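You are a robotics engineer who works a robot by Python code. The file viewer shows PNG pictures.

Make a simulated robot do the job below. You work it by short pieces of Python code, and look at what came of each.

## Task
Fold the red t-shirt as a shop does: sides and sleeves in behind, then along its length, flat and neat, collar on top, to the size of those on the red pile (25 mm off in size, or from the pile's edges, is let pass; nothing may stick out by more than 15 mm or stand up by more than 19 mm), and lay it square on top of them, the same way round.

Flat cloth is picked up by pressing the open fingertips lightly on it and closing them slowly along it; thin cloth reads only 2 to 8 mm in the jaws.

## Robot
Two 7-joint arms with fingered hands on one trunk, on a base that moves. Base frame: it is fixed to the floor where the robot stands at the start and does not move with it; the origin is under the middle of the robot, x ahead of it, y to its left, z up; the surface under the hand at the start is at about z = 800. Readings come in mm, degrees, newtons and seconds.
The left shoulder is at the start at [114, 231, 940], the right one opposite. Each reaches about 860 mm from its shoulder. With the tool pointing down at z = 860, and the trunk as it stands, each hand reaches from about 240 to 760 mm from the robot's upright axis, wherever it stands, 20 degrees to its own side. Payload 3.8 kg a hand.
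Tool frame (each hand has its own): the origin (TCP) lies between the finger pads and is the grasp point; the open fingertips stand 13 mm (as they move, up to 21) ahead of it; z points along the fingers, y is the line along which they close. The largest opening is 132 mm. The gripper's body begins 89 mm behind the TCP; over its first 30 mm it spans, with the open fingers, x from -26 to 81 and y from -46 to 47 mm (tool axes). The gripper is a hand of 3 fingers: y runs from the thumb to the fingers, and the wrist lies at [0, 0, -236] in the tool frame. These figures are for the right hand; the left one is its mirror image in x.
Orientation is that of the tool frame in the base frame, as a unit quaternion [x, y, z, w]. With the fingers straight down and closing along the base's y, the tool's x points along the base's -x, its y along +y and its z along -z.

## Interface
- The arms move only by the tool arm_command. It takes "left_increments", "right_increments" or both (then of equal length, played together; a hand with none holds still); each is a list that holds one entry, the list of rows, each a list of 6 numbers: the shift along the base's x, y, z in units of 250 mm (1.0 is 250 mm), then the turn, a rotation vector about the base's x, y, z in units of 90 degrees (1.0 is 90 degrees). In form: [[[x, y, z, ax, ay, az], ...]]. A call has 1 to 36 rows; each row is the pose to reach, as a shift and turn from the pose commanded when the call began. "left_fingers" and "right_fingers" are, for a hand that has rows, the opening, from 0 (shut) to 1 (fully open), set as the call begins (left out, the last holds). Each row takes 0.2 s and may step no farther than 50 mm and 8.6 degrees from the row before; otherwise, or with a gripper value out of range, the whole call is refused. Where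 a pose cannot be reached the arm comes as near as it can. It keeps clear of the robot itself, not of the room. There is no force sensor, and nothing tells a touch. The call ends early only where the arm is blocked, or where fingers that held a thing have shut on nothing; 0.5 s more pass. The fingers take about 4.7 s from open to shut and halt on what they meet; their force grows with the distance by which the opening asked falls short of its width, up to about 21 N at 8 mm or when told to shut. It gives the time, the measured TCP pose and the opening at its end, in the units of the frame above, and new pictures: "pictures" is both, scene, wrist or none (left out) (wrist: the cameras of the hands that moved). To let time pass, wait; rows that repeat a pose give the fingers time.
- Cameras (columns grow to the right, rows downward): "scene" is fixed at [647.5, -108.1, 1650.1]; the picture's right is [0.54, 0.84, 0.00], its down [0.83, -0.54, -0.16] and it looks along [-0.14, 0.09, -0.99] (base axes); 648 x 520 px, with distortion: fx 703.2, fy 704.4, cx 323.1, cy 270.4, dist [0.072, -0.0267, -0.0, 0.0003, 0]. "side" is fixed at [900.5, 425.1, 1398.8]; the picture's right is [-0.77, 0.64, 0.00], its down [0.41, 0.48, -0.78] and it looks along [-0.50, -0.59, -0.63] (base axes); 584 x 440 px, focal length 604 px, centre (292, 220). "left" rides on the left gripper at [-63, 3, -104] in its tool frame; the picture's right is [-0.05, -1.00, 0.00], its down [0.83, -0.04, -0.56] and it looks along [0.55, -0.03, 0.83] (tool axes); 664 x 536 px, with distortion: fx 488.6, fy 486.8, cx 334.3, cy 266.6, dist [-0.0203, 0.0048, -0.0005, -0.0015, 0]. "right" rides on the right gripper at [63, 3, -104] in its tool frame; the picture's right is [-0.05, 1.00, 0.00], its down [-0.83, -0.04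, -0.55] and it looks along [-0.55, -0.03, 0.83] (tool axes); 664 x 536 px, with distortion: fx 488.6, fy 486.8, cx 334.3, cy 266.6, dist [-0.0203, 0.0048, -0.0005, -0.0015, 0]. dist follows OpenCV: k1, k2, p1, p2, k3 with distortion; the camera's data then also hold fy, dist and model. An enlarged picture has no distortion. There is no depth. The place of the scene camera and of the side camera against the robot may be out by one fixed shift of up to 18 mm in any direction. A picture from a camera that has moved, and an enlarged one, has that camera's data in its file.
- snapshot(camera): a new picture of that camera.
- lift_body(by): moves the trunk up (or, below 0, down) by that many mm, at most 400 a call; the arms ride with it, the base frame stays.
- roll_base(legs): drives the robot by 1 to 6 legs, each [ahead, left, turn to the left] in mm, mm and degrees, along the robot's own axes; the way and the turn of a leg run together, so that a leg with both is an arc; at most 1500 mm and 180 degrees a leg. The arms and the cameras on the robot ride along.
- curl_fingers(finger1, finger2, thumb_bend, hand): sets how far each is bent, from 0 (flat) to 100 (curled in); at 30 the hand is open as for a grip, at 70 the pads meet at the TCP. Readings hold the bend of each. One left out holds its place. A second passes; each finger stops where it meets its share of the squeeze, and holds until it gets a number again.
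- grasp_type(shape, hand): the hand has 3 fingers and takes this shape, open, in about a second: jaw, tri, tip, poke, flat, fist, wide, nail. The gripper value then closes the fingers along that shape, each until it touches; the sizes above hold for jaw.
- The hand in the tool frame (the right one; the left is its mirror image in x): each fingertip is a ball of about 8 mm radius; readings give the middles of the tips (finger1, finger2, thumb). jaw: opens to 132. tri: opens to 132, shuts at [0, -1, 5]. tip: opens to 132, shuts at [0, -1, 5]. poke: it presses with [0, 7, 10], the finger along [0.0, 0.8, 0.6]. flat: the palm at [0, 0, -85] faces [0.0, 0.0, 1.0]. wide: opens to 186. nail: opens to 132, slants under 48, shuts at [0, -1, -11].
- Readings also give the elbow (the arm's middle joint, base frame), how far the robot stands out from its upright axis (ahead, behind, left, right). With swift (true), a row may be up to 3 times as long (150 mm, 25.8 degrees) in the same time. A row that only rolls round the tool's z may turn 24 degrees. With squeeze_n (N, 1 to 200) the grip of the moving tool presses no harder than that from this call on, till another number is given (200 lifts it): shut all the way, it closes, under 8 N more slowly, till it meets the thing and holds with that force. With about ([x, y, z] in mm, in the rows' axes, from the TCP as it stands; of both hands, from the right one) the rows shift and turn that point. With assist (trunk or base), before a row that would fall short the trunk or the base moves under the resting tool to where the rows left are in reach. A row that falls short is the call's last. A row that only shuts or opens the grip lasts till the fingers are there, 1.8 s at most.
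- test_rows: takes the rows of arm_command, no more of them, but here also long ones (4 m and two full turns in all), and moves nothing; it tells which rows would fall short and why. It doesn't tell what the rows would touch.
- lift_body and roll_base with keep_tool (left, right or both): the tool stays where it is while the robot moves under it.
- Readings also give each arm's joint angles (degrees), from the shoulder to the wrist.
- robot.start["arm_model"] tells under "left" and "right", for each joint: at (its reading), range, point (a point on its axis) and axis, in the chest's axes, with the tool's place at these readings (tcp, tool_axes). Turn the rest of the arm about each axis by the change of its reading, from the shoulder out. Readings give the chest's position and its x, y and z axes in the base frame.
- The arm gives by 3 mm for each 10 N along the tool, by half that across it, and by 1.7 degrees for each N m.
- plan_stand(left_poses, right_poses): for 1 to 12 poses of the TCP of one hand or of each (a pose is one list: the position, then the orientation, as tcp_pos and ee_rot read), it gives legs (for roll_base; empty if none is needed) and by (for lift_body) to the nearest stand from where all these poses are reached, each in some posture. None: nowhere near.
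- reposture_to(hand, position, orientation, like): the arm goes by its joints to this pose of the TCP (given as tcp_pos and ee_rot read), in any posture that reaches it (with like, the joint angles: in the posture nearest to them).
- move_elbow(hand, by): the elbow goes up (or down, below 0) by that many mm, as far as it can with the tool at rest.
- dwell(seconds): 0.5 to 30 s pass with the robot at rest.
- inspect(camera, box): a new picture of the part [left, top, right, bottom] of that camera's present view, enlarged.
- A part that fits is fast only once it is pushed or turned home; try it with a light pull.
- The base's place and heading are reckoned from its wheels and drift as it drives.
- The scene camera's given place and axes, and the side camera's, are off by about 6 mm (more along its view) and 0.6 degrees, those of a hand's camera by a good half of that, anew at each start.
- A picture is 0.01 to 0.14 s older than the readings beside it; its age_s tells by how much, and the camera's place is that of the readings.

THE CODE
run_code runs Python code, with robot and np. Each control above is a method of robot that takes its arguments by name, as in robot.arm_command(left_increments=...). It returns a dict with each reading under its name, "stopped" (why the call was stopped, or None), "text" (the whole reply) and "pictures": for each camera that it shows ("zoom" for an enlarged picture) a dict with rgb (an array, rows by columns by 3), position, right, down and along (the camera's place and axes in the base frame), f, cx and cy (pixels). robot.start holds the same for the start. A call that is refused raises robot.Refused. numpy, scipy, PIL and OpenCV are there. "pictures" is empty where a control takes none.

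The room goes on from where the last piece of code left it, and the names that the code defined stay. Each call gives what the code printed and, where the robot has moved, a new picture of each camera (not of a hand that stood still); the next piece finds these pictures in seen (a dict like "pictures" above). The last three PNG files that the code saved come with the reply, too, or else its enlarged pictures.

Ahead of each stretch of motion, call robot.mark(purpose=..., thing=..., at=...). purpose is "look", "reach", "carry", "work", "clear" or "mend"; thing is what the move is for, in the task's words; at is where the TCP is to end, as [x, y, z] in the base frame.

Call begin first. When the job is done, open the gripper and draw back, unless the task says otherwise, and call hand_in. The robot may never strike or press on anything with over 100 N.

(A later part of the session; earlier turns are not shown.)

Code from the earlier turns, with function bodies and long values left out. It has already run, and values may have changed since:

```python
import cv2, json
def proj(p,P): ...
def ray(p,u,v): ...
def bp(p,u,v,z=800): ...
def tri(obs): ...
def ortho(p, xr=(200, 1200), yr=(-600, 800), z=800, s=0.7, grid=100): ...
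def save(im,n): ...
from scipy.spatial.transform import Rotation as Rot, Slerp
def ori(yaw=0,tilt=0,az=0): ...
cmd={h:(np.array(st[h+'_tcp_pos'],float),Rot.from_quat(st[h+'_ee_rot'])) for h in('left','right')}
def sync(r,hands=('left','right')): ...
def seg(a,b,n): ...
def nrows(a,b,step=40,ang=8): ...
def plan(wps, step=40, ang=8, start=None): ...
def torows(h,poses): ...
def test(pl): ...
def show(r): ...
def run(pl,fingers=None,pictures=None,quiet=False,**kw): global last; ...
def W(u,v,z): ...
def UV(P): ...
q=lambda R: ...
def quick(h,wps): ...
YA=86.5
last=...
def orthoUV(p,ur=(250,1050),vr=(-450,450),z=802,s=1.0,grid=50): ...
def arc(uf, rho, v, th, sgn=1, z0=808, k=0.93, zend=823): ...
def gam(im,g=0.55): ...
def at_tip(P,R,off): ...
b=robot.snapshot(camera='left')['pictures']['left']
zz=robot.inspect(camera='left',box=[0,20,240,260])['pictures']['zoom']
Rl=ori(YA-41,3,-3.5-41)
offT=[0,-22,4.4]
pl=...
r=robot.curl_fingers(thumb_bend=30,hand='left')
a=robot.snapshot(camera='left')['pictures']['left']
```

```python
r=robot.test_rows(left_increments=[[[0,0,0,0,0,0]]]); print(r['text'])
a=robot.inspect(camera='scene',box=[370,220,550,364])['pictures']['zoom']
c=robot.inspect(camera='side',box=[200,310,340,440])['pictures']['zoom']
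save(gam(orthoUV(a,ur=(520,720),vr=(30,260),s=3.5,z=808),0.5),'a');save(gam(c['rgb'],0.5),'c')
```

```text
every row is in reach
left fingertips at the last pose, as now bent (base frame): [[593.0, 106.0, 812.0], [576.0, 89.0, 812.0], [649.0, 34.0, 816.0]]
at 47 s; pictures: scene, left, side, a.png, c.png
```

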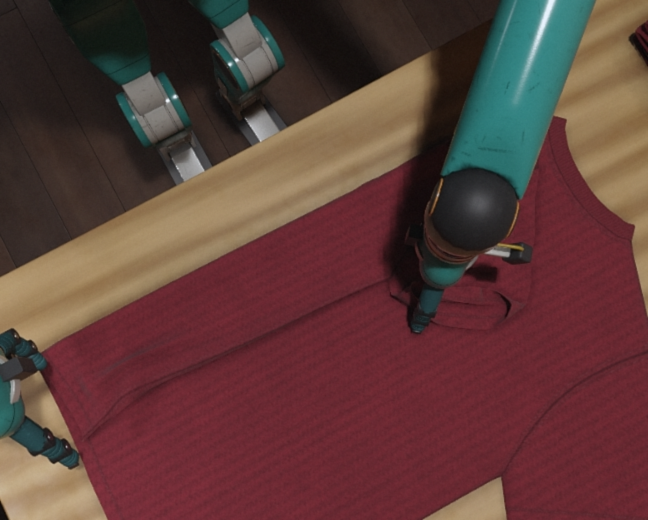

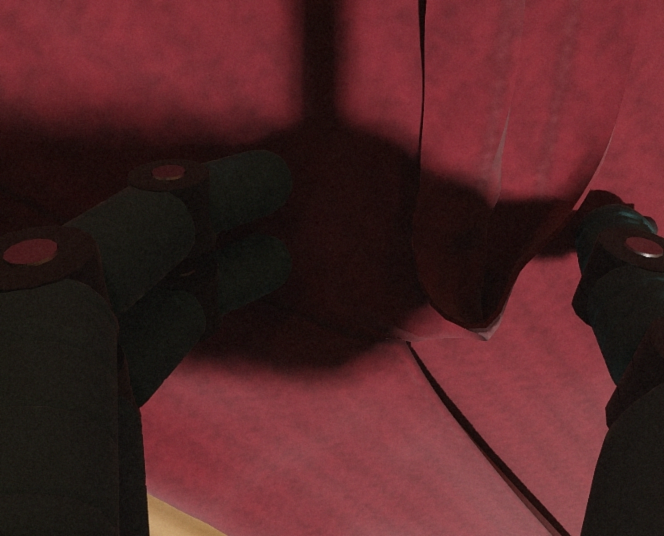

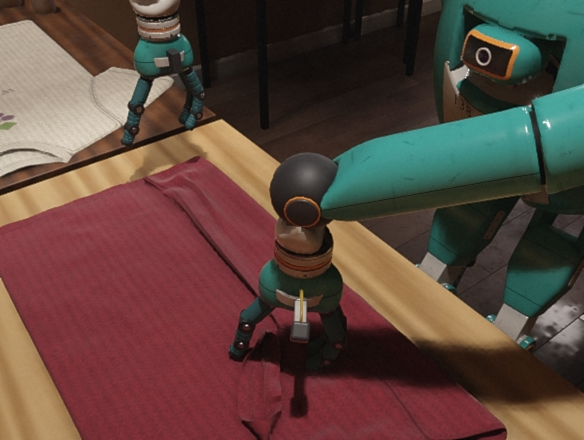

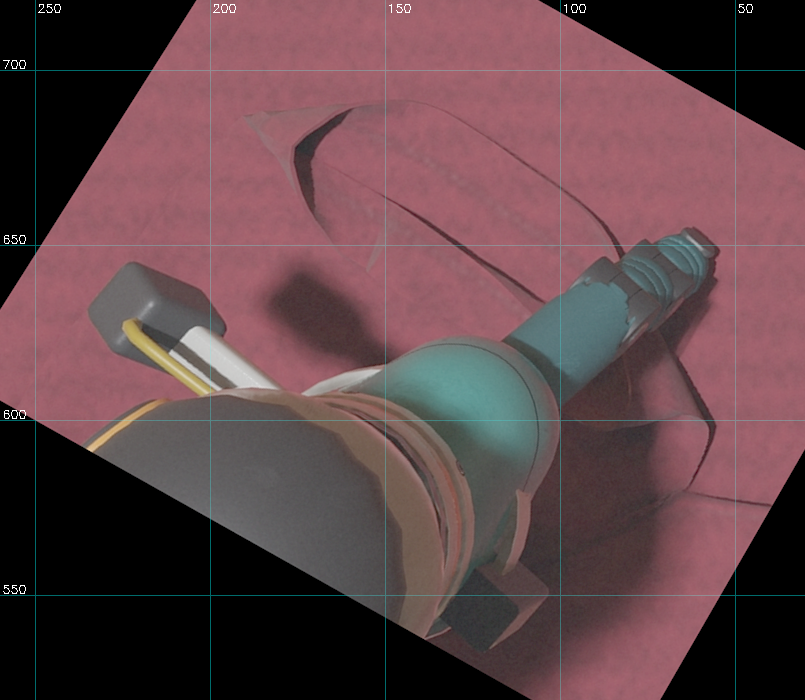

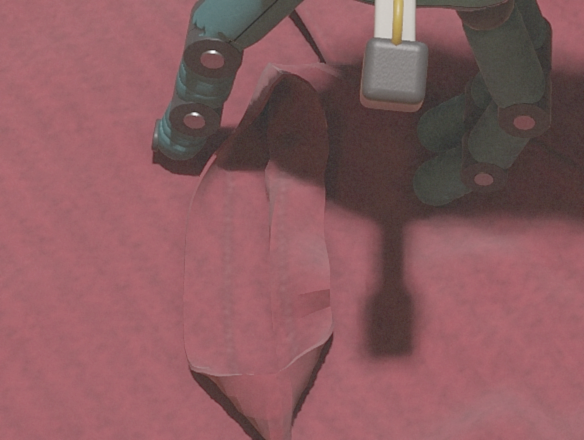

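```python
Rl=ori(YA-41,2,-3.5-41)
r=run(plan([{'left':(cmd['left'][0]+[0,0,25],None),'n':1},{'left':at_tip(W(626,130,842),Rl,offT),'n':7}]),fingers={'left':26/132},quiet=True)
print(r['left_fingertips'])
r=run(plan([{'left':at_tip(W(626,130,824),Rl,offT),'n':2},{'left':at_tip(W(626,130,814.5),Rl,offT),'n':2}]),pictures='wrist'); print(r['left_fingertips'])
save(gam(r['pictures']['left']['rgb'],0.45),'a')
r=robot.curl_fingers(thumb_bend=36,hand='left'); show(r); print(r['left_bend'],r['left_fingertips'])
```

```text
[[-12.0, 20.1, 5.9], [11.5, 20.0, 4.9], [0.3, -21.5, 3.7]]
t 50.5 stopped None
left [616.4, 106.3, 819.0] cmd [617.  107.1 818.1] dR 0.3 gap 24.8 q [106.5, 37.3, -96.0, 61.0, -76.5, 69.6, -0.8] elb [385.9, 288.9, 1142.9]
right [489.4, -354.6, 900.2] cmd [ 489.3 -354.5  900. ] dR 0.3 gap 88.8 q [108.1, 85.8, -96.2, 101.2, -78.1, 73.6, 39.2] elb [240.0, -499.2, 1215.2]
base [-0.6, 4.2, -0.3] chest [21.5, -0.0, 1131.8]
[[-11.8, 20.4, 4.6], [12.8, 21.6, 4.3], [0.3, -21.5, 3.7]]
t 51.8 stopped None
left [616.2, 106.4, 818.8] cmd [617.  107.1 818.1] dR 0.3 gap 72.5 q [106.5, 37.3, -96.0, 61.0, -76.5, 69.6, -0.8] elb [385.9, 288.9, 1142.0]
right [489.4, -354.6, 900.0] cmd [ 489.3 -354.5  900. ] dR 0.3 gap 88.8 q [108.1, 85.8, -96.2, 101.2, -78.1, 73.6, 39.2] elb [240.0, -499.2, 1215.2]
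base [-0.6, 4.2, -0.3] chest [21.5, -0.0, 1131.8]
[62.0, 62.0, 38.0] [[-11.8, 20.4, 4.6], [12.8, 21.6, 4.3], [0.2, -66.6, 5.0]]
at 52 s; pictures: scene, left, side, a.png
```

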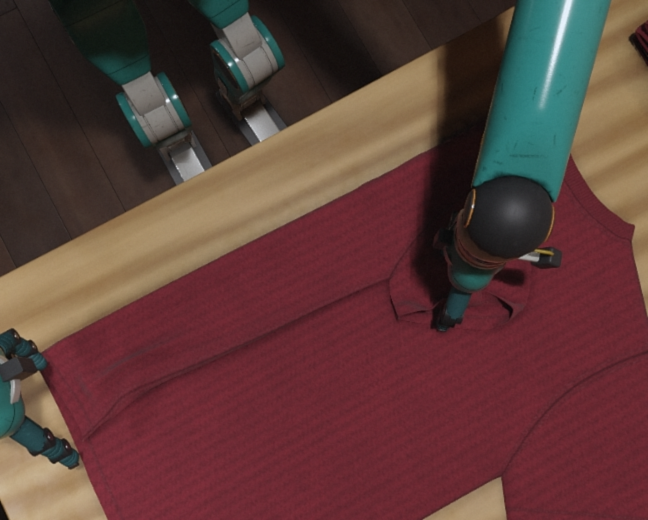

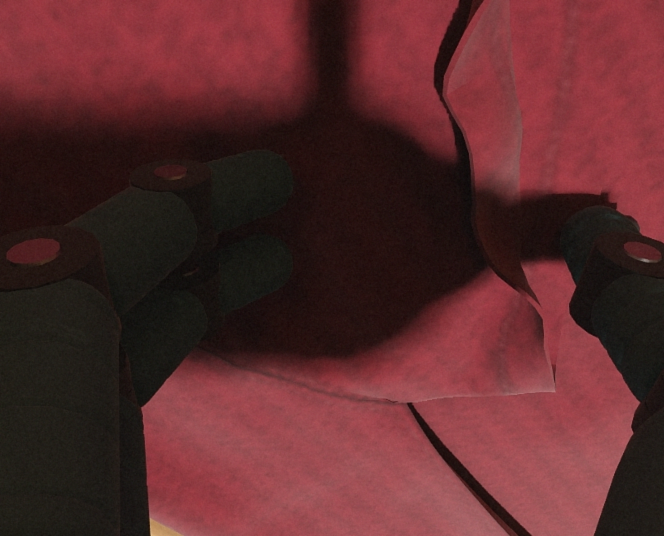

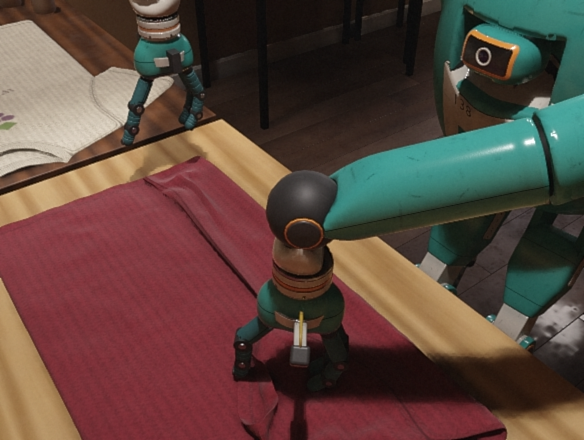

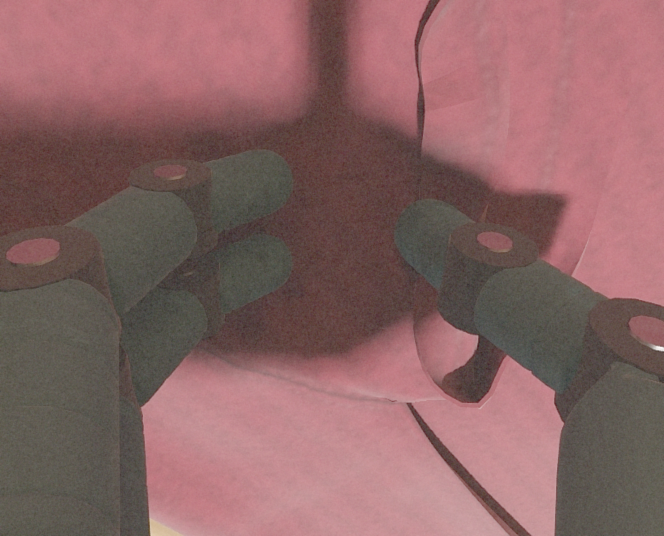

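```python
robot.mark(purpose='clear',thing='red t-shirt, lift off the sleeve',at=[float(v) for v in W(630,150,920)])
r=run(plan([{'left':(cmd['left'][0]+[0,0,25],None),'n':1},{'left':(W(620,150,920),ori(YA-10)),'n':4}]),fingers={'left':72/132},pictures='wrist')
a=robot.inspect(camera='scene',box=[370,220,550,364])['pictures']['zoom']
c=robot.inspect(camera='side',box=[200,310,340,440])['pictures']['zoom']
save(gam(orthoUV(a,ur=(520,720),vr=(30,260),s=3.5,z=808),0.5),'a');save(gam(c['rgb'],0.5),'c')
```

```text
t 53.3 stopped None
left [627.4, 110.7, 920.4] cmd [628.  111.9 920. ] dR 0.4 gap 75.8 q [116.6, 38.4, -97.3, 56.7, -68.7, 79.7, 26.4] elb [383.1, 279.1, 1198.9]
right [489.4, -354.7, 900.0] cmd [ 489.3 -354.5  900. ] dR 0.3 gap 88.8 q [108.1, 85.9, -96.2, 101.3, -78.1, 73.7, 39.2] elb [239.9, -499.1, 1214.0]
base [-0.6, 4.2, -0.3] chest [21.6, 0.1, 1131.2]
at 53 s; pictures: scene, left, side, a.png, c.png
```

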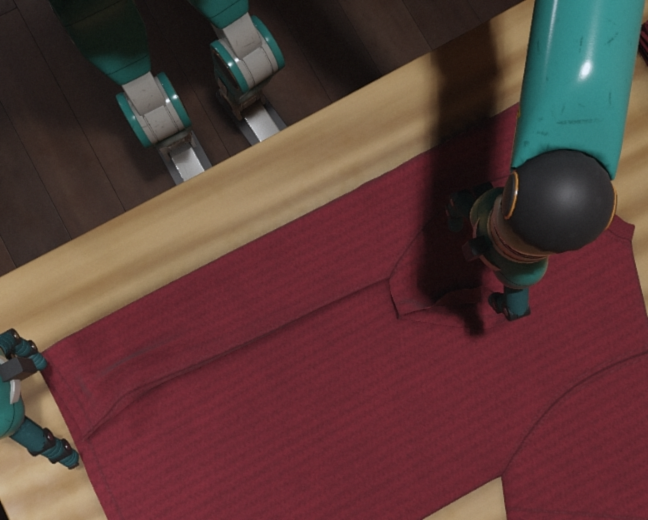

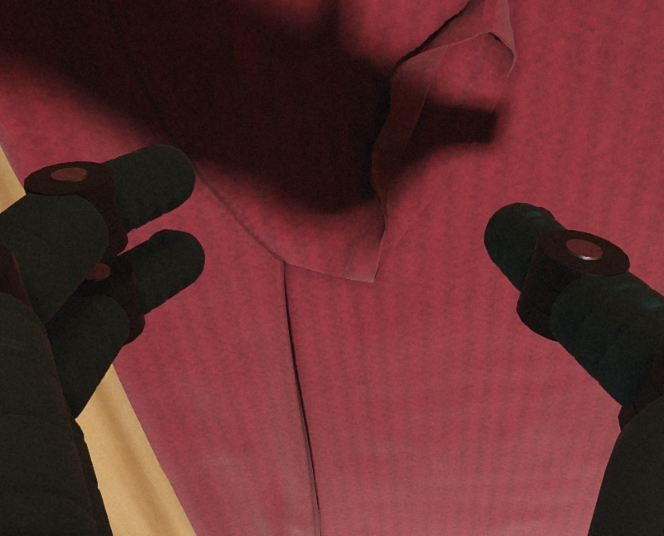

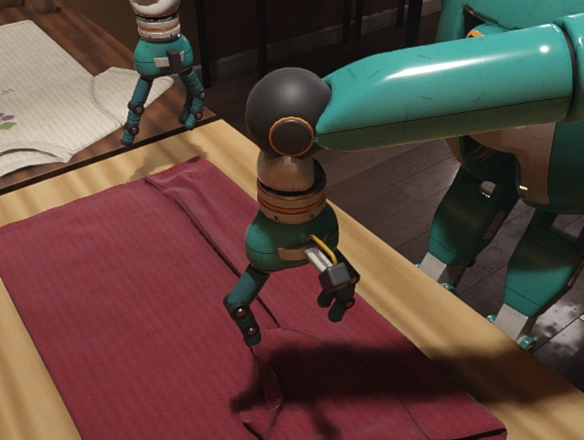

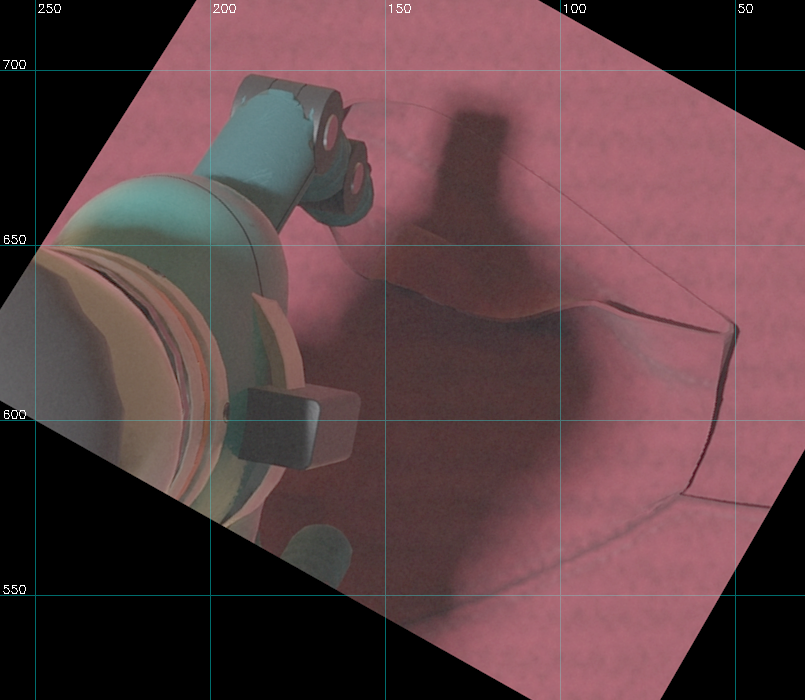

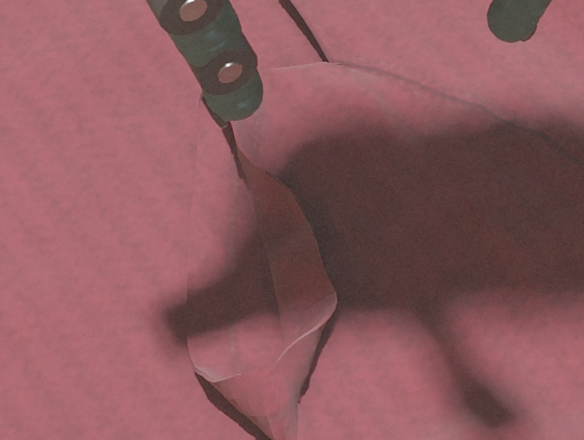

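```python
robot.mark(purpose='mend',thing='red t-shirt, smooth the near sleeve tip',at=[float(v) for v in W(620,170,818)])
Rl=ori(YA-22,1.5,-3.5-22); offT2=[0,-18,4.2]
r=run(plan([{'left':at_tip(W(632,163,850),Rl,offT2),'n':8},{'left':at_tip(W(634,162,826),Rl,offT2),'n':2},{'left':at_tip(W(636,161,814),Rl,offT2),'n':3}]),fingers={'left':19/132},pictures='wrist'); print(r['left_fingertips'])
save(gam(r['pictures']['left']['rgb'],0.45),'a')
r=robot.curl_fingers(thumb_bend=30,hand='left'); show(r); print(r['left_bend'],r['left_fingertips'])
```

```text
t 56.2 stopped None
left [627.8, 129.0, 818.5] cmd [628.3 129.7 817.7] dR 0.1 gap 18.1 q [107.0, 37.9, -98.2, 58.1, -74.5, 69.3, 14.6] elb [386.0, 292.0, 1144.1]
right [489.4, -354.6, 900.2] cmd [ 489.3 -354.5  900. ] dR 0.3 gap 88.8 q [108.1, 85.9, -96.1, 101.3, -78.1, 73.7, 39.2] elb [240.2, -499.0, 1215.1]
base [-0.6, 4.2, -0.3] chest [21.5, 0.1, 1131.3]
[[-11.7, 17.5, 4.7], [11.9, 16.5, 4.6], [-0.6, -17.9, 4.4]]
t 57.4 stopped None
left [627.7, 128.9, 818.7] cmd [628.3 129.7 817.7] dR 0.2 gap 57.7 q [107.0, 38.0, -98.2, 58.3, -74.6, 69.2, 14.6] elb [386.1, 293.1, 1144.9]
right [489.3, -354.6, 900.0] cmd [ 489.3 -354.5  900. ] dR 0.3 gap 88.8 q [108.1, 85.9, -96.2, 101.3, -78.1, 73.7, 39.2] elb [239.8, -499.1, 1214.0]
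base [-0.6, 4.2, -0.3] chest [21.5, 0.1, 1131.3]
[65.0, 64.0, 52.0] [[-11.7, 17.5, 4.7], [11.9, 16.5, 4.6], [0.0, -54.8, 6.7]]
at 57 s; pictures: scene, left, side, a.png
```

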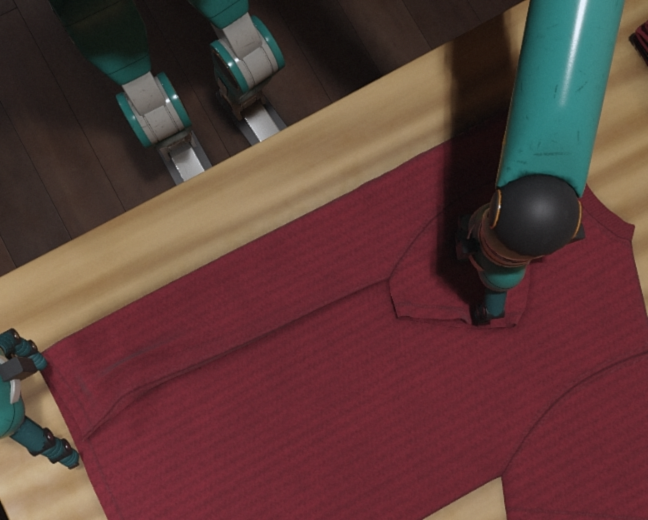

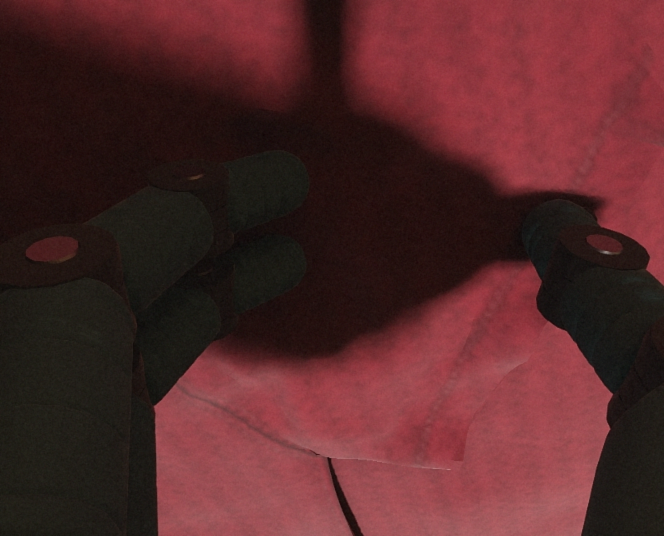

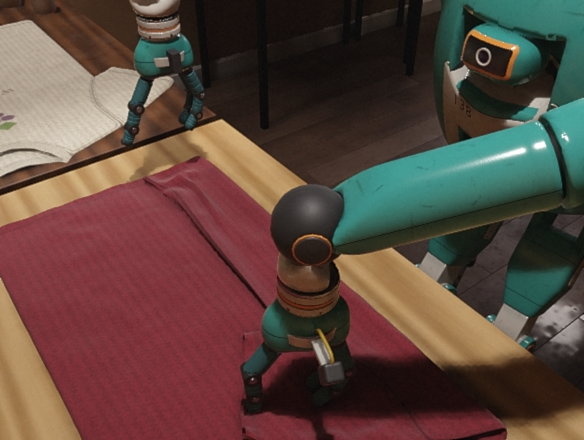

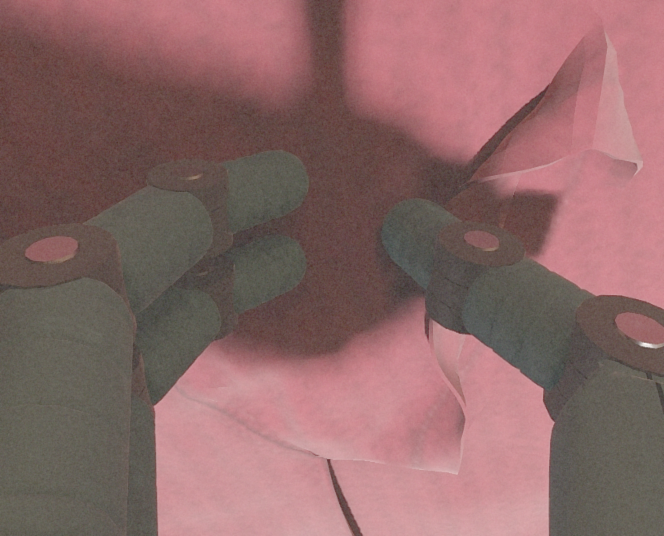

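```python
robot.mark(purpose='reach',thing='red t-shirt, far sleeve and far hem corner',at=[float(v) for v in W(955,183,900)])
def before(P,R,base,hd):
    Z=Rot.from_euler('z',hd,degrees=True); b0=last['robot x, y, heading']; Z0=Rot.from_euler('z',b0[2],degrees=True)
    T=Z0*Z.inv()
    return (T.apply(np.asarray(P)-np.r_[base,0])+np.r_[b0[:2],0],T*R)
B=np.array([266,-48.]);HD=-13.8
pl=plan([{'left':(cmd['left'][0]+[0,0,25],None),'n':1},{'left':before(W(935,183,900),ori(YA),B,HD),'right':before(W(818,-322,900),ori(YA),B,HD),'step':30}])
t=robot.test_rows(**{h+'_increments':torows(h,pl[h]) for h in pl}); print(t['text'])
if 'every row is in reach' in t['text']:
    r=run(pl,fingers={'left':28/132,'right':28/132})
    S3=robot.snapshot(camera='scene')['pictures']['scene']
    save(gam(orthoUV(S3,ur=(400,900)),0.7),'c')
    r=robot.roll_base(legs=[[270,-20,-13.5]]); last=r; print(r['text']); sync(r)
```

```text
every row is in reach
left fingertips at the last pose, as now bent (base frame): [[599.0, 340.0, 895.0], [603.0, 316.0, 895.0], [677.0, 341.0, 893.0]]
right fingertips at the last pose, as now bent (base frame): [[570.0, -202.0, 894.0], [566.0, -179.0, 894.0], [669.0, -173.0, 897.0]]
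t 59.8 stopped None
left [618.0, 331.0, 899.8] cmd [618.6 331.4 900. ] dR 0.3 gap 27.0 q [110.1, 62.0, -100.1, 63.1, -69.5, 76.4, 30.9] elb [335.0, 408.1, 1196.1]
right [592.0, -185.7, 899.6] cmd [ 591.  -186.3  900. ] dR 0.1 gap 27.4 q [110.6, 53.4, -92.3, 75.2, -76.2, 78.0, 33.2] elb [359.1, -365.1, 1190.9]
base [-0.6, 4.2, -0.3] chest [21.2, 0.1, 1132.0]
clock: 62.1
left_tcp_pos: [946.1, 134.5, 899.4]
left_ee_rot: [-0.69, 0.724, 0.001, 0.0]
left_finger_gap: 27.0
left_shape: jaw
left_bend: [62.0, 62.0, 62.0]
left_fingertips: [[-11.5, 21.3, 4.8], [12.1, 22.2, 5.0], [-0.2, -23.0, 3.3]]
left_joint angles: [110.2, 62.0, -100.1, 63.1, -69.6, 76.4, 30.8]
left_elbow: [687.9, 273.0, 1196.2]
right_tcp_pos: [804.5, -363.3, 899.4]
right_ee_rot: [-0.688, 0.725, 0.001, 0.001]
right_finger_gap: 27.8
right_shape: jaw
right_bend: [62.0, 62.0, 62.0]
right_fingertips: [[11.9, 22.0, 5.3], [-11.9, 21.6, 4.8], [0.1, -23.1, 3.8]]
right_joint angles: [110.6, 53.7, -92.4, 75.7, -76.3, 77.8, 33.5]
right_elbow: [537.2, -487.0, 1192.0]
trunk travel left (down, up): [-429.0, 53.0]
robot x, y, heading: [270.5, -52.0, -12.8]
stands out: [680.0, 280.0, 480.0, 440.0]
chest position: [291.0, -54.6, 1132.4]
chest axes: [[0.9192, -0.2109, -0.3324], [0.2236, 0.9747, 0.0], [0.324, -0.0743, 0.9431]]
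at 62 s; pictures: scene, right, left, side, c.png
```

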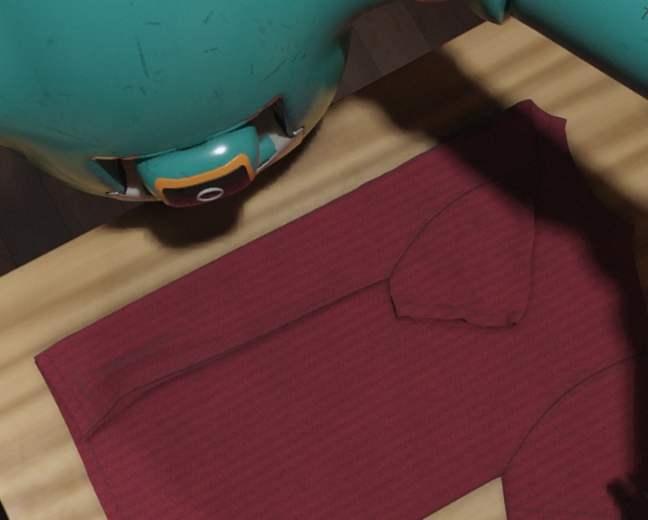

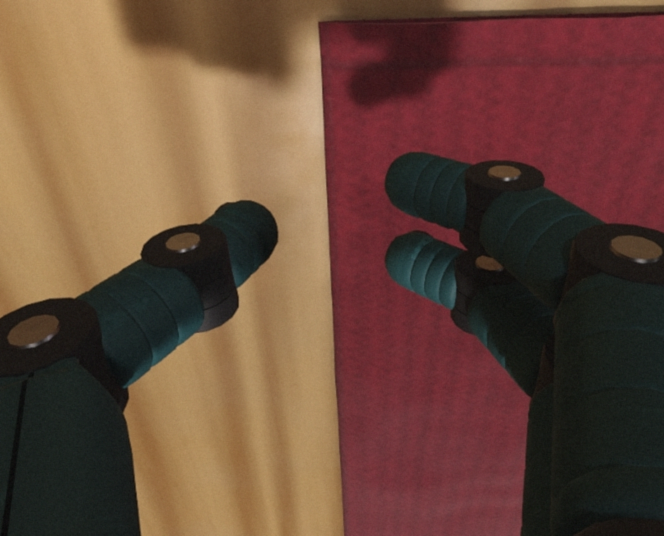

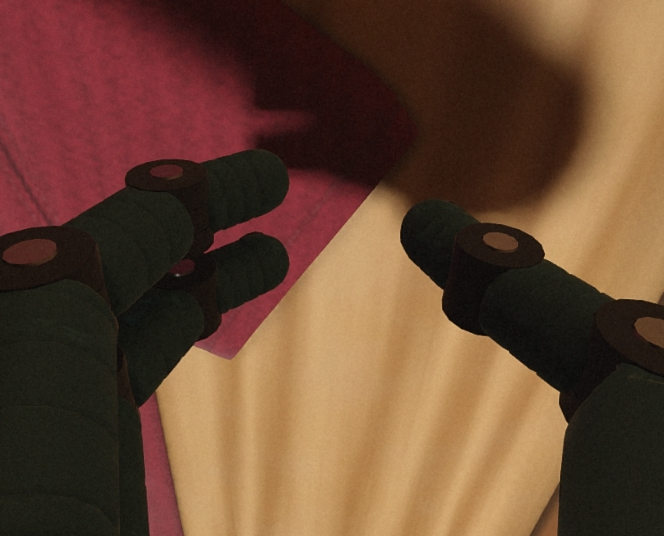

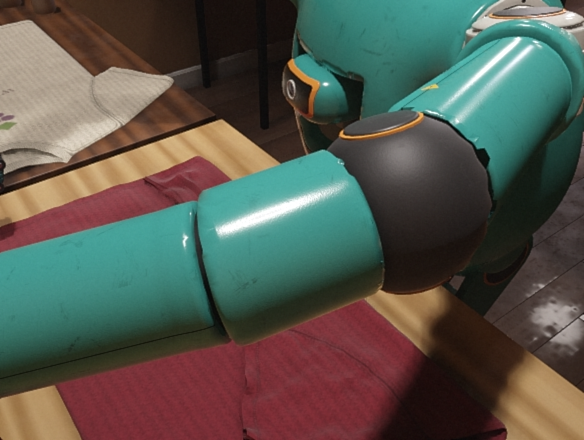

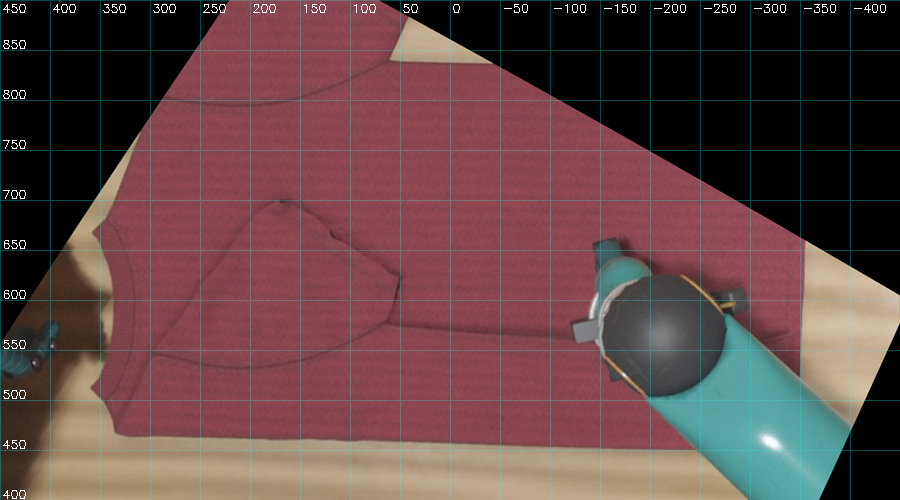

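```python
RB=seen['right'];LB=seen['left'];S4=seen['scene']
print('R hem corner',UV(bp(RB,319,22,802)),'side',UV(bp(RB,344,530,802)),'hem',UV(bp(RB,660,14,802)))
print('L tip',UV(bp(LB,417,130,802)),'corner',UV(bp(LB,232,360,802)),'side',UV(bp(LB,183,530,802)),UV(bp(LB,157,395,802)),'upper',UV(bp(LB,290,0,802)))
print('scene: fold hem',UV(bp(S4,34,358,803)),'fold shoulder',UV(bp(S4,530,99,803)),'armpitF',UV(bp(S4,502,476,802)),UV(bp(S4,428,518,802)),'hem',UV(bp(S4,107,518,802)))
save(gam(orthoUV(LB,ur=(820,1040),vr=(-100,280),s=2.4),0.45),'a')
save(gam(orthoUV(RB,ur=(650,900),vr=(-400,50),s=2),0.6),'b')
```

```text
R hem corner [ 828.9 -353.4  802. ] side [830.8   3.  802. ] hem [ 703.1 -351.4  802. ]
L tip [971.5 192.5 802. ] corner [888.   54.4 802. ] side [ 839.8 -133.6  802. ] [841.4  22.  802. ] upper [918.3 237.1 802. ]
scene: fold hem [ 454.2 -348.9  803. ] fold shoulder [468.2 334.6 803. ] armpitF [841.2  62.6 802. ] [839.3 -35.6 802. ] hem [ 658.5 -354.4  802. ]
at 62 s; pictures: a.png, b.png
```

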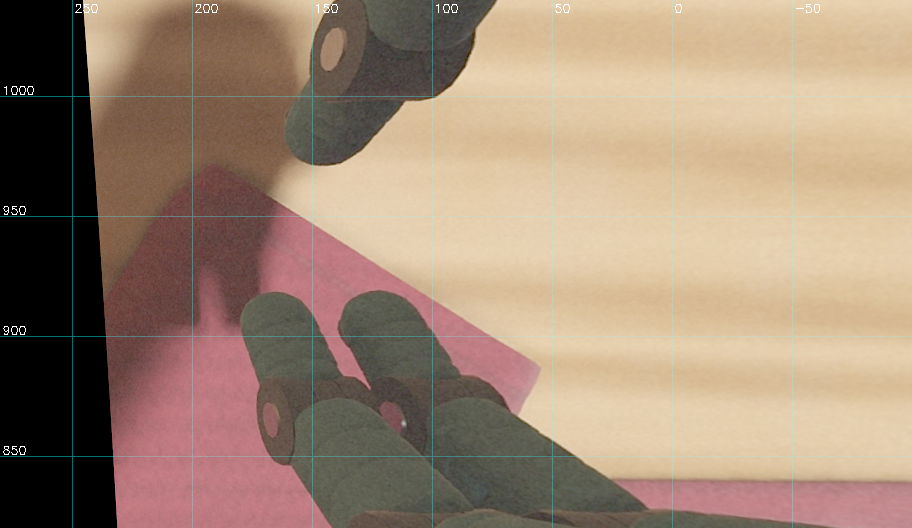

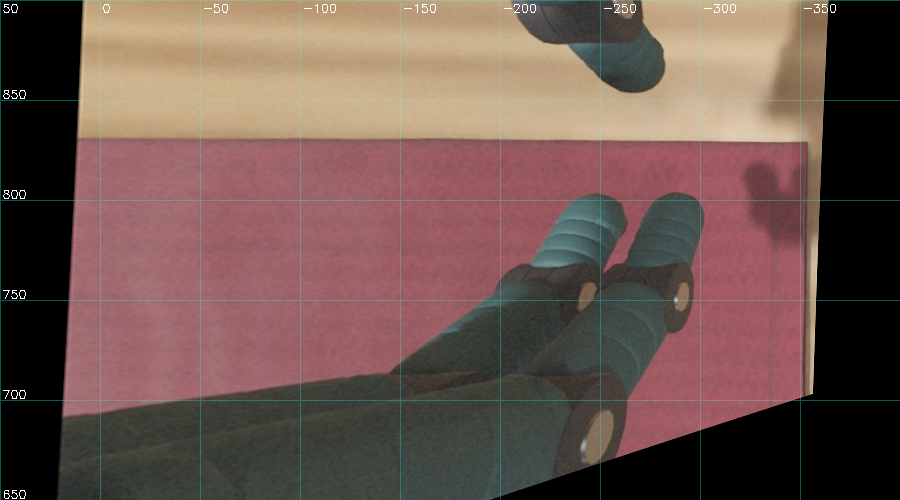

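```python
gL=(945.5,188);gR=(806,-331);Rg=ori(YA,-2.5,-3.5)
pl=plan([{'left':(W(*gL,826),Rg),'right':(W(*gR,826),Rg),'step':25},{'left':(W(*gL,813),Rg),'right':(W(*gR,813),Rg),'step':5}])
t=robot.test_rows(**{h+'_increments':torows(h,pl[h]) for h in pl}); print(t['text'])
if 'every row is in reach' in t['text']:
    r=run(pl,pictures='wrist')
    save(gam(r['pictures']['left']['rgb'],0.45),'a')
```

```text
every row is in reach
left fingertips at the last pose, as now bent (base frame): [[933.0, 143.0, 809.0], [932.0, 119.0, 809.0], [977.0, 129.0, 808.0]]
right fingertips at the last pose, as now bent (base frame): [[761.0, -390.0, 809.0], [762.0, -366.0, 809.0], [806.0, -381.0, 808.0]]
t 63.7 stopped None
left [955.4, 130.0, 815.4] cmd [955.2 129.9 813. ] dR 0.3 gap 27.0 q [101.1, 53.1, -99.2, 50.7, -68.9, 72.7, 24.5] elb [701.9, 240.1, 1141.0]
right [784.2, -379.6, 815.6] cmd [ 784.3 -379.6  813. ] dR 0.4 gap 27.8 q [102.5, 52.9, -94.2, 75.5, -79.4, 71.6, 32.8] elb [534.9, -496.1, 1149.9]
base [270.9, -52.1, -12.8] chest [289.7, -54.4, 1132.5]
at 64 s; pictures: scene, right, left, side, a.png
```

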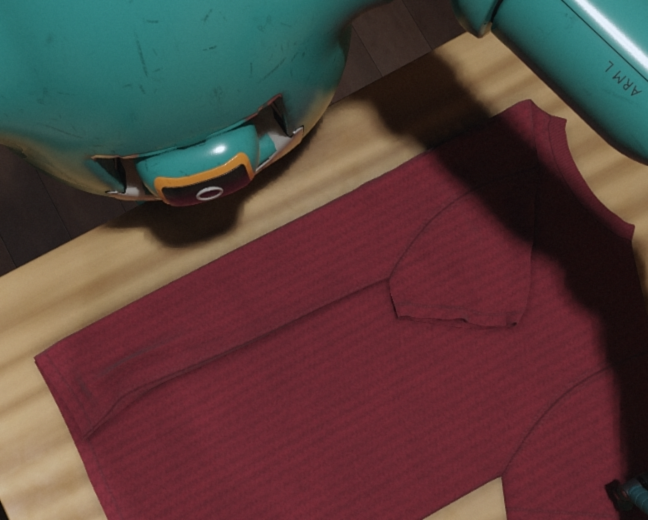

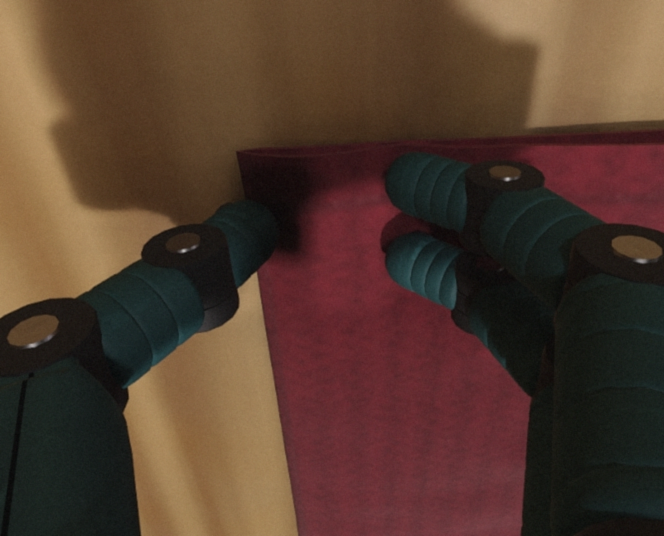

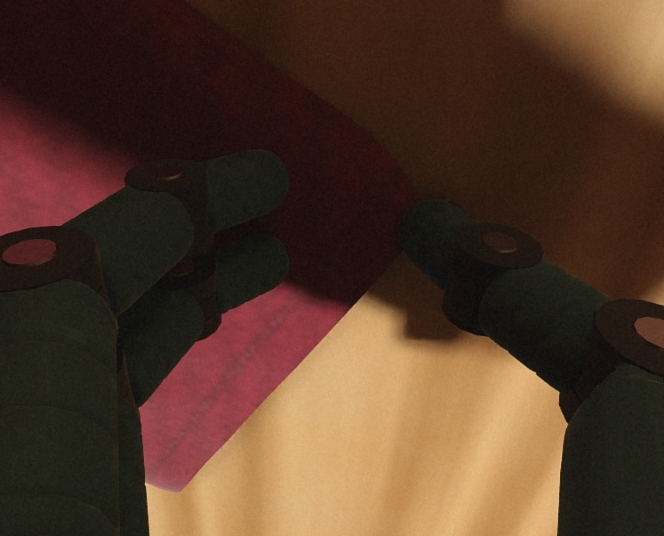

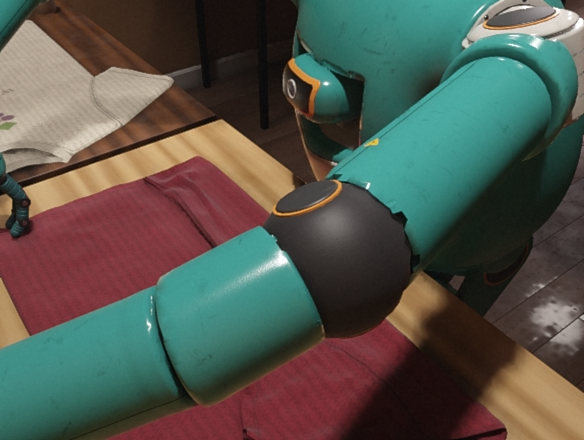

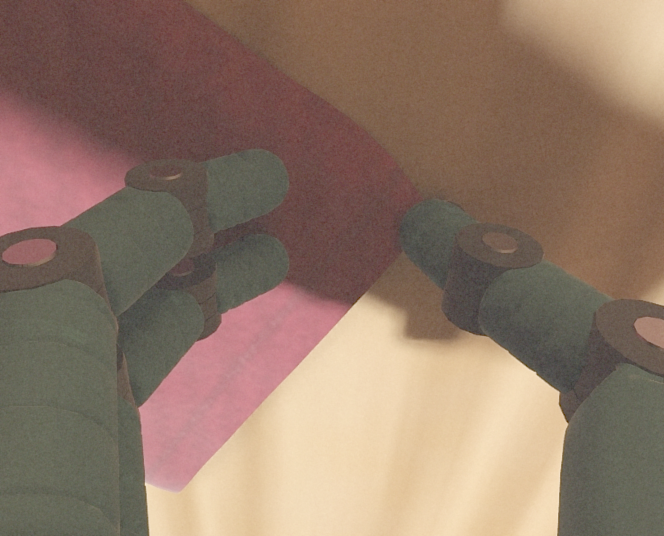

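```python
robot.mark(purpose='work',thing='red t-shirt, pinch far sleeve and hem corner',at=[float(v) for v in W(gL[0]-12,gL[1],814)])
pl=plan([{'left':(W(gL[0]-12,gL[1],813),Rg),'right':(W(gR[0]-12,gR[1],813),Rg),'n':5},{'left':(W(gL[0]-12,gL[1],813.5),Rg),'right':(W(gR[0]-12,gR[1],813.5),Rg),'n':3}])
r=run(pl,fingers={'left':0,'right':0},pictures='wrist')
print(r['left_fingertips'],r['right_fingertips'])
a=robot.inspect(camera='left',box=[220,100,480,310])['pictures']['zoom'];b=robot.inspect(camera='right',box=[200,100,460,310])['pictures']['zoom']
save(gam(a['rgb'],0.4),'a');save(gam(b['rgb'],0.5),'b')
```

```text
t 65.9 stopped None
left [942.3, 130.5, 813.9] cmd [943.2 130.7 813.5] dR 0.3 gap 0.0 q [101.5, 55.9, -99.8, 57.0, -69.9, 71.3, 27.8] elb [699.2, 253.8, 1147.0]
right [772.0, -378.3, 816.6] cmd [ 772.3 -378.9  813.5] dR 0.2 gap 0.0 q [102.6, 54.9, -94.4, 79.5, -80.0, 71.2, 34.9] elb [528.8, -503.9, 1152.8]
base [270.9, -52.1, -12.8] chest [290.1, -54.2, 1132.2]
[[-12.5, -2.7, 3.4], [12.2, -2.3, 2.4], [-0.3, 2.0, 2.2]] [[11.6, 6.1, 4.6], [-11.5, 6.9, 5.8], [0.1, -6.3, 4.8]]
at 66 s; pictures: scene, right, left, side, a.png, b.png
```

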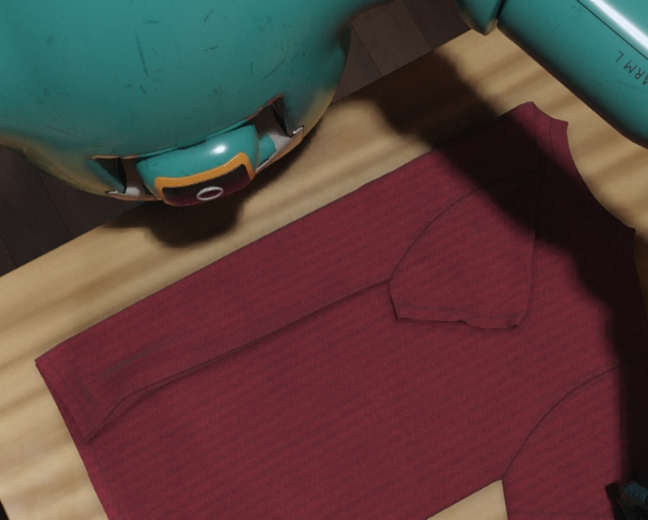

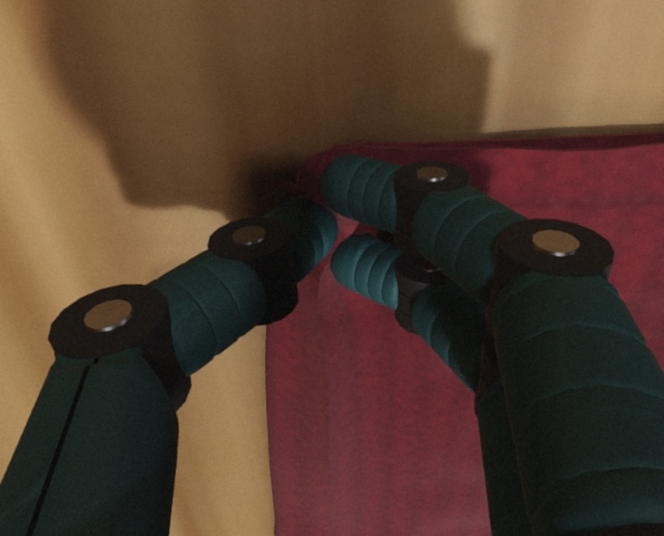

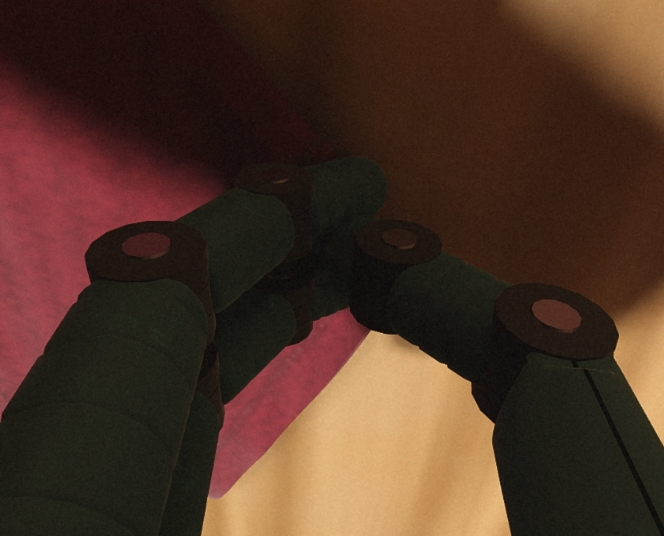

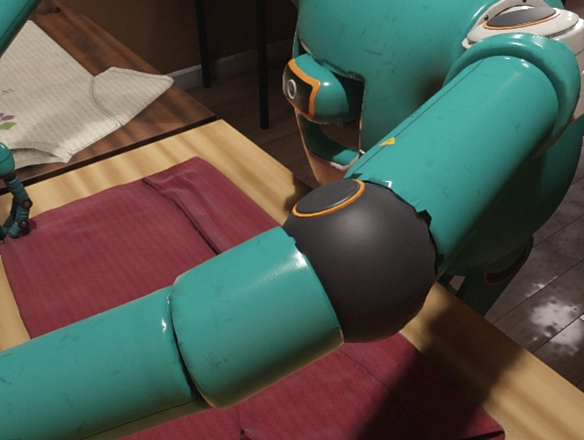

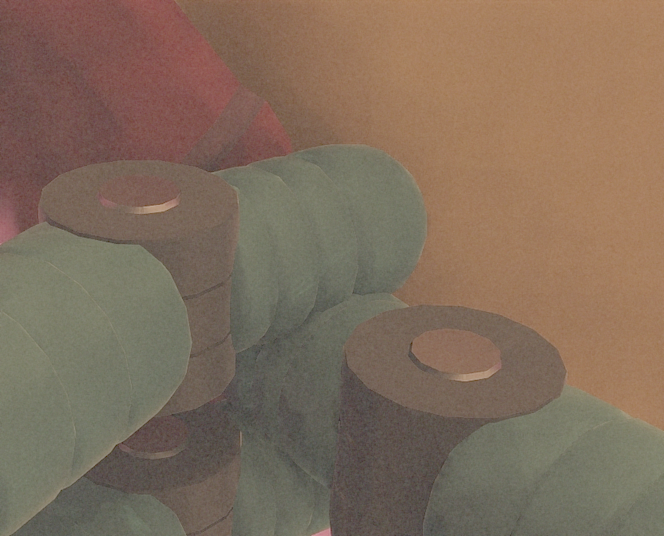

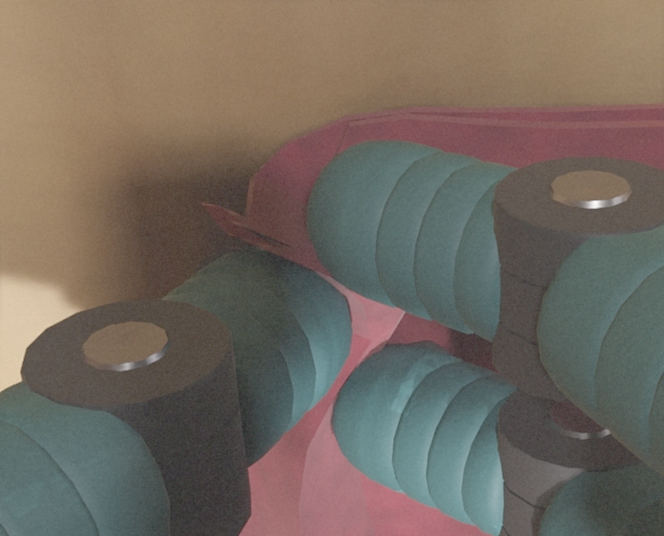

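```python
robot.mark(purpose='mend',thing='red t-shirt, pinch far sleeve again',at=[float(v) for v in W(936,188,814)])
r=run(plan([{'left':(W(934,188,832),Rg),'n':2},{'left':(W(936,188,832),ori(YA,-1.5,-3.5)),'n':6}]),fingers={'left':38/132},pictures='wrist')
print(r['left_fingertips'])
p=r['pictures']['left']
save(gam(orthoUV(p,ur=(860,1010),vr=(100,260),s=4,grid=10),0.4),'a')
```

```text
t 68.2 stopped None
left [945.6, 130.6, 832.3] cmd [945.7 130.5 832. ] dR 0.4 gap 37.7 q [103.2, 57.5, -99.5, 58.9, -70.5, 71.7, 28.8] elb [697.0, 260.1, 1157.9]
right [772.0, -378.3, 816.6] cmd [ 772.3 -378.9  813.5] dR 0.2 gap 0.0 q [102.6, 54.8, -94.4, 79.5, -80.0, 71.2, 34.9] elb [528.8, -503.9, 1152.8]
base [270.9, -52.1, -12.8] chest [289.9, -54.2, 1132.3]
[[-11.5, 26.8, 5.6], [11.6, 25.7, 5.0], [0.1, -27.7, 4.1]]
at 68 s; pictures: scene, left, side, a.png
```

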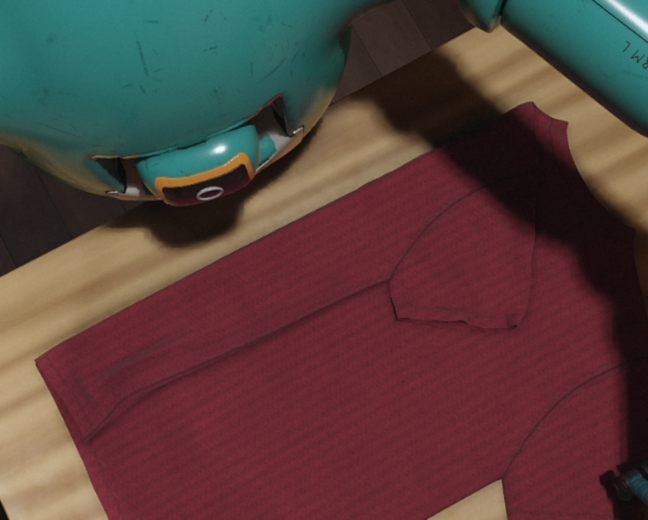

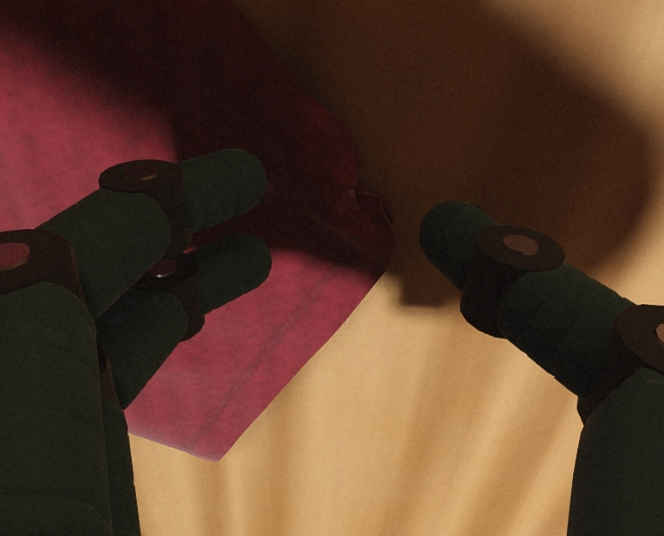

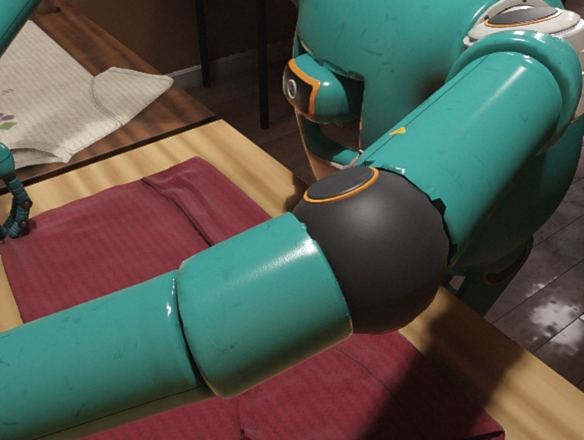

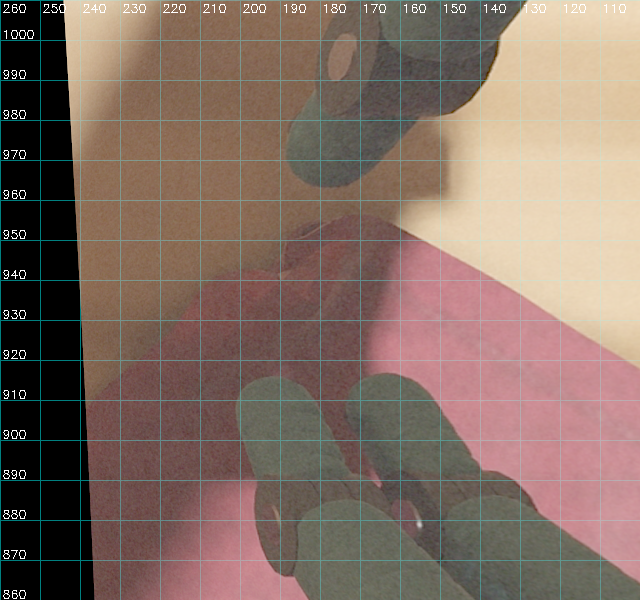

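```python
a=robot.inspect(camera='left',box=[260,100,460,300])['pictures']['zoom']
im=a['rgb'].astype(float); im=cv2.GaussianBlur(im,(0,0),1.2); im=np.clip(im/ np.percentile(im,85)*200,0,255)
save(gam(im,0.7),'a')
```

```text
at 68 s; pictures: a.png
```

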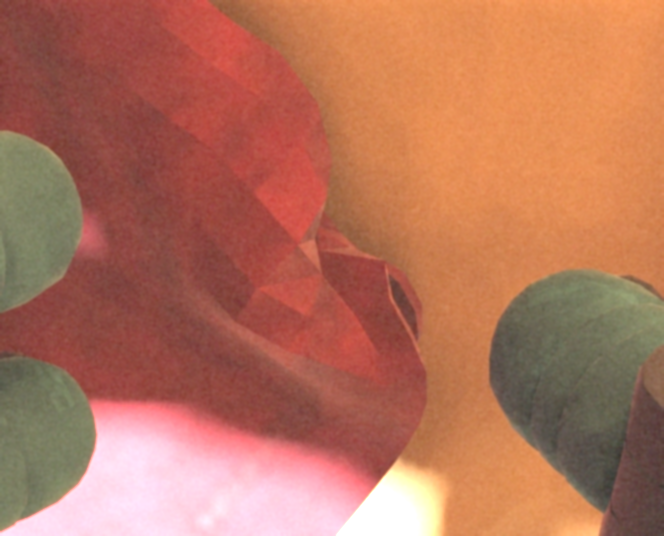

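```python
gL=(925,184);Rg2=ori(YA,-1,-3.5)
r=run(plan([{'left':(W(*gL,822),Rg2),'n':2},{'left':(W(*gL,813),Rg2),'n':2}]))
r=run(plan([{'left':(W(gL[0]-14,gL[1],813),Rg2),'n':7},{'left':(W(gL[0]-14,gL[1],813.5),Rg2),'n':2}]),fingers={'left':0},pictures='wrist')
print(r['left_fingertips'])
a=robot.inspect(camera='left',box=[220,100,480,310])['pictures']['zoom']
def brighten(im,pc=85): 
    im=cv2.GaussianBlur(im.astype(float),(0,0),1.0); return gam(np.clip(im/np.percentile(im,pc)*200,0,255),0.7)
save(brighten(a['rgb']),'a')
```

```text
t 69.3 stopped None
left [934.1, 127.5, 815.1] cmd [934.5 127.2 813. ] dR 0.3 gap 38.1 q [101.9, 58.6, -99.8, 63.0, -71.6, 68.8, 31.3] elb [695.0, 267.0, 1153.9]
right [772.0, -378.3, 816.7] cmd [ 772.3 -378.9  813.5] dR 0.5 gap 0.0 q [102.6, 54.8, -94.4, 79.5, -80.0, 71.1, 34.9] elb [528.8, -503.9, 1152.8]
base [270.9, -52.1, -12.8] chest [289.7, -54.3, 1132.4]
t 71.6 stopped None
left [920.0, 127.4, 816.9] cmd [920.5 128.  813.5] dR 0.5 gap 0.0 q [102.4, 61.1, -100.3, 68.6, -72.7, 67.8, 34.4] elb [690.0, 278.9, 1160.0]
right [771.9, -378.3, 816.6] cmd [ 772.3 -378.9  813.5] dR 0.5 gap 0.0 q [102.6, 54.8, -94.4, 79.5, -80.0, 71.1, 34.9] elb [528.8, -503.9, 1152.8]
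base [270.9, -52.1, -12.8] chest [289.4, -54.4, 1132.4]
[[-12.4, 8.3, 7.2], [12.2, 10.0, 6.3], [0.3, -7.0, 6.1]]
at 72 s; pictures: scene, left, side, a.png
```

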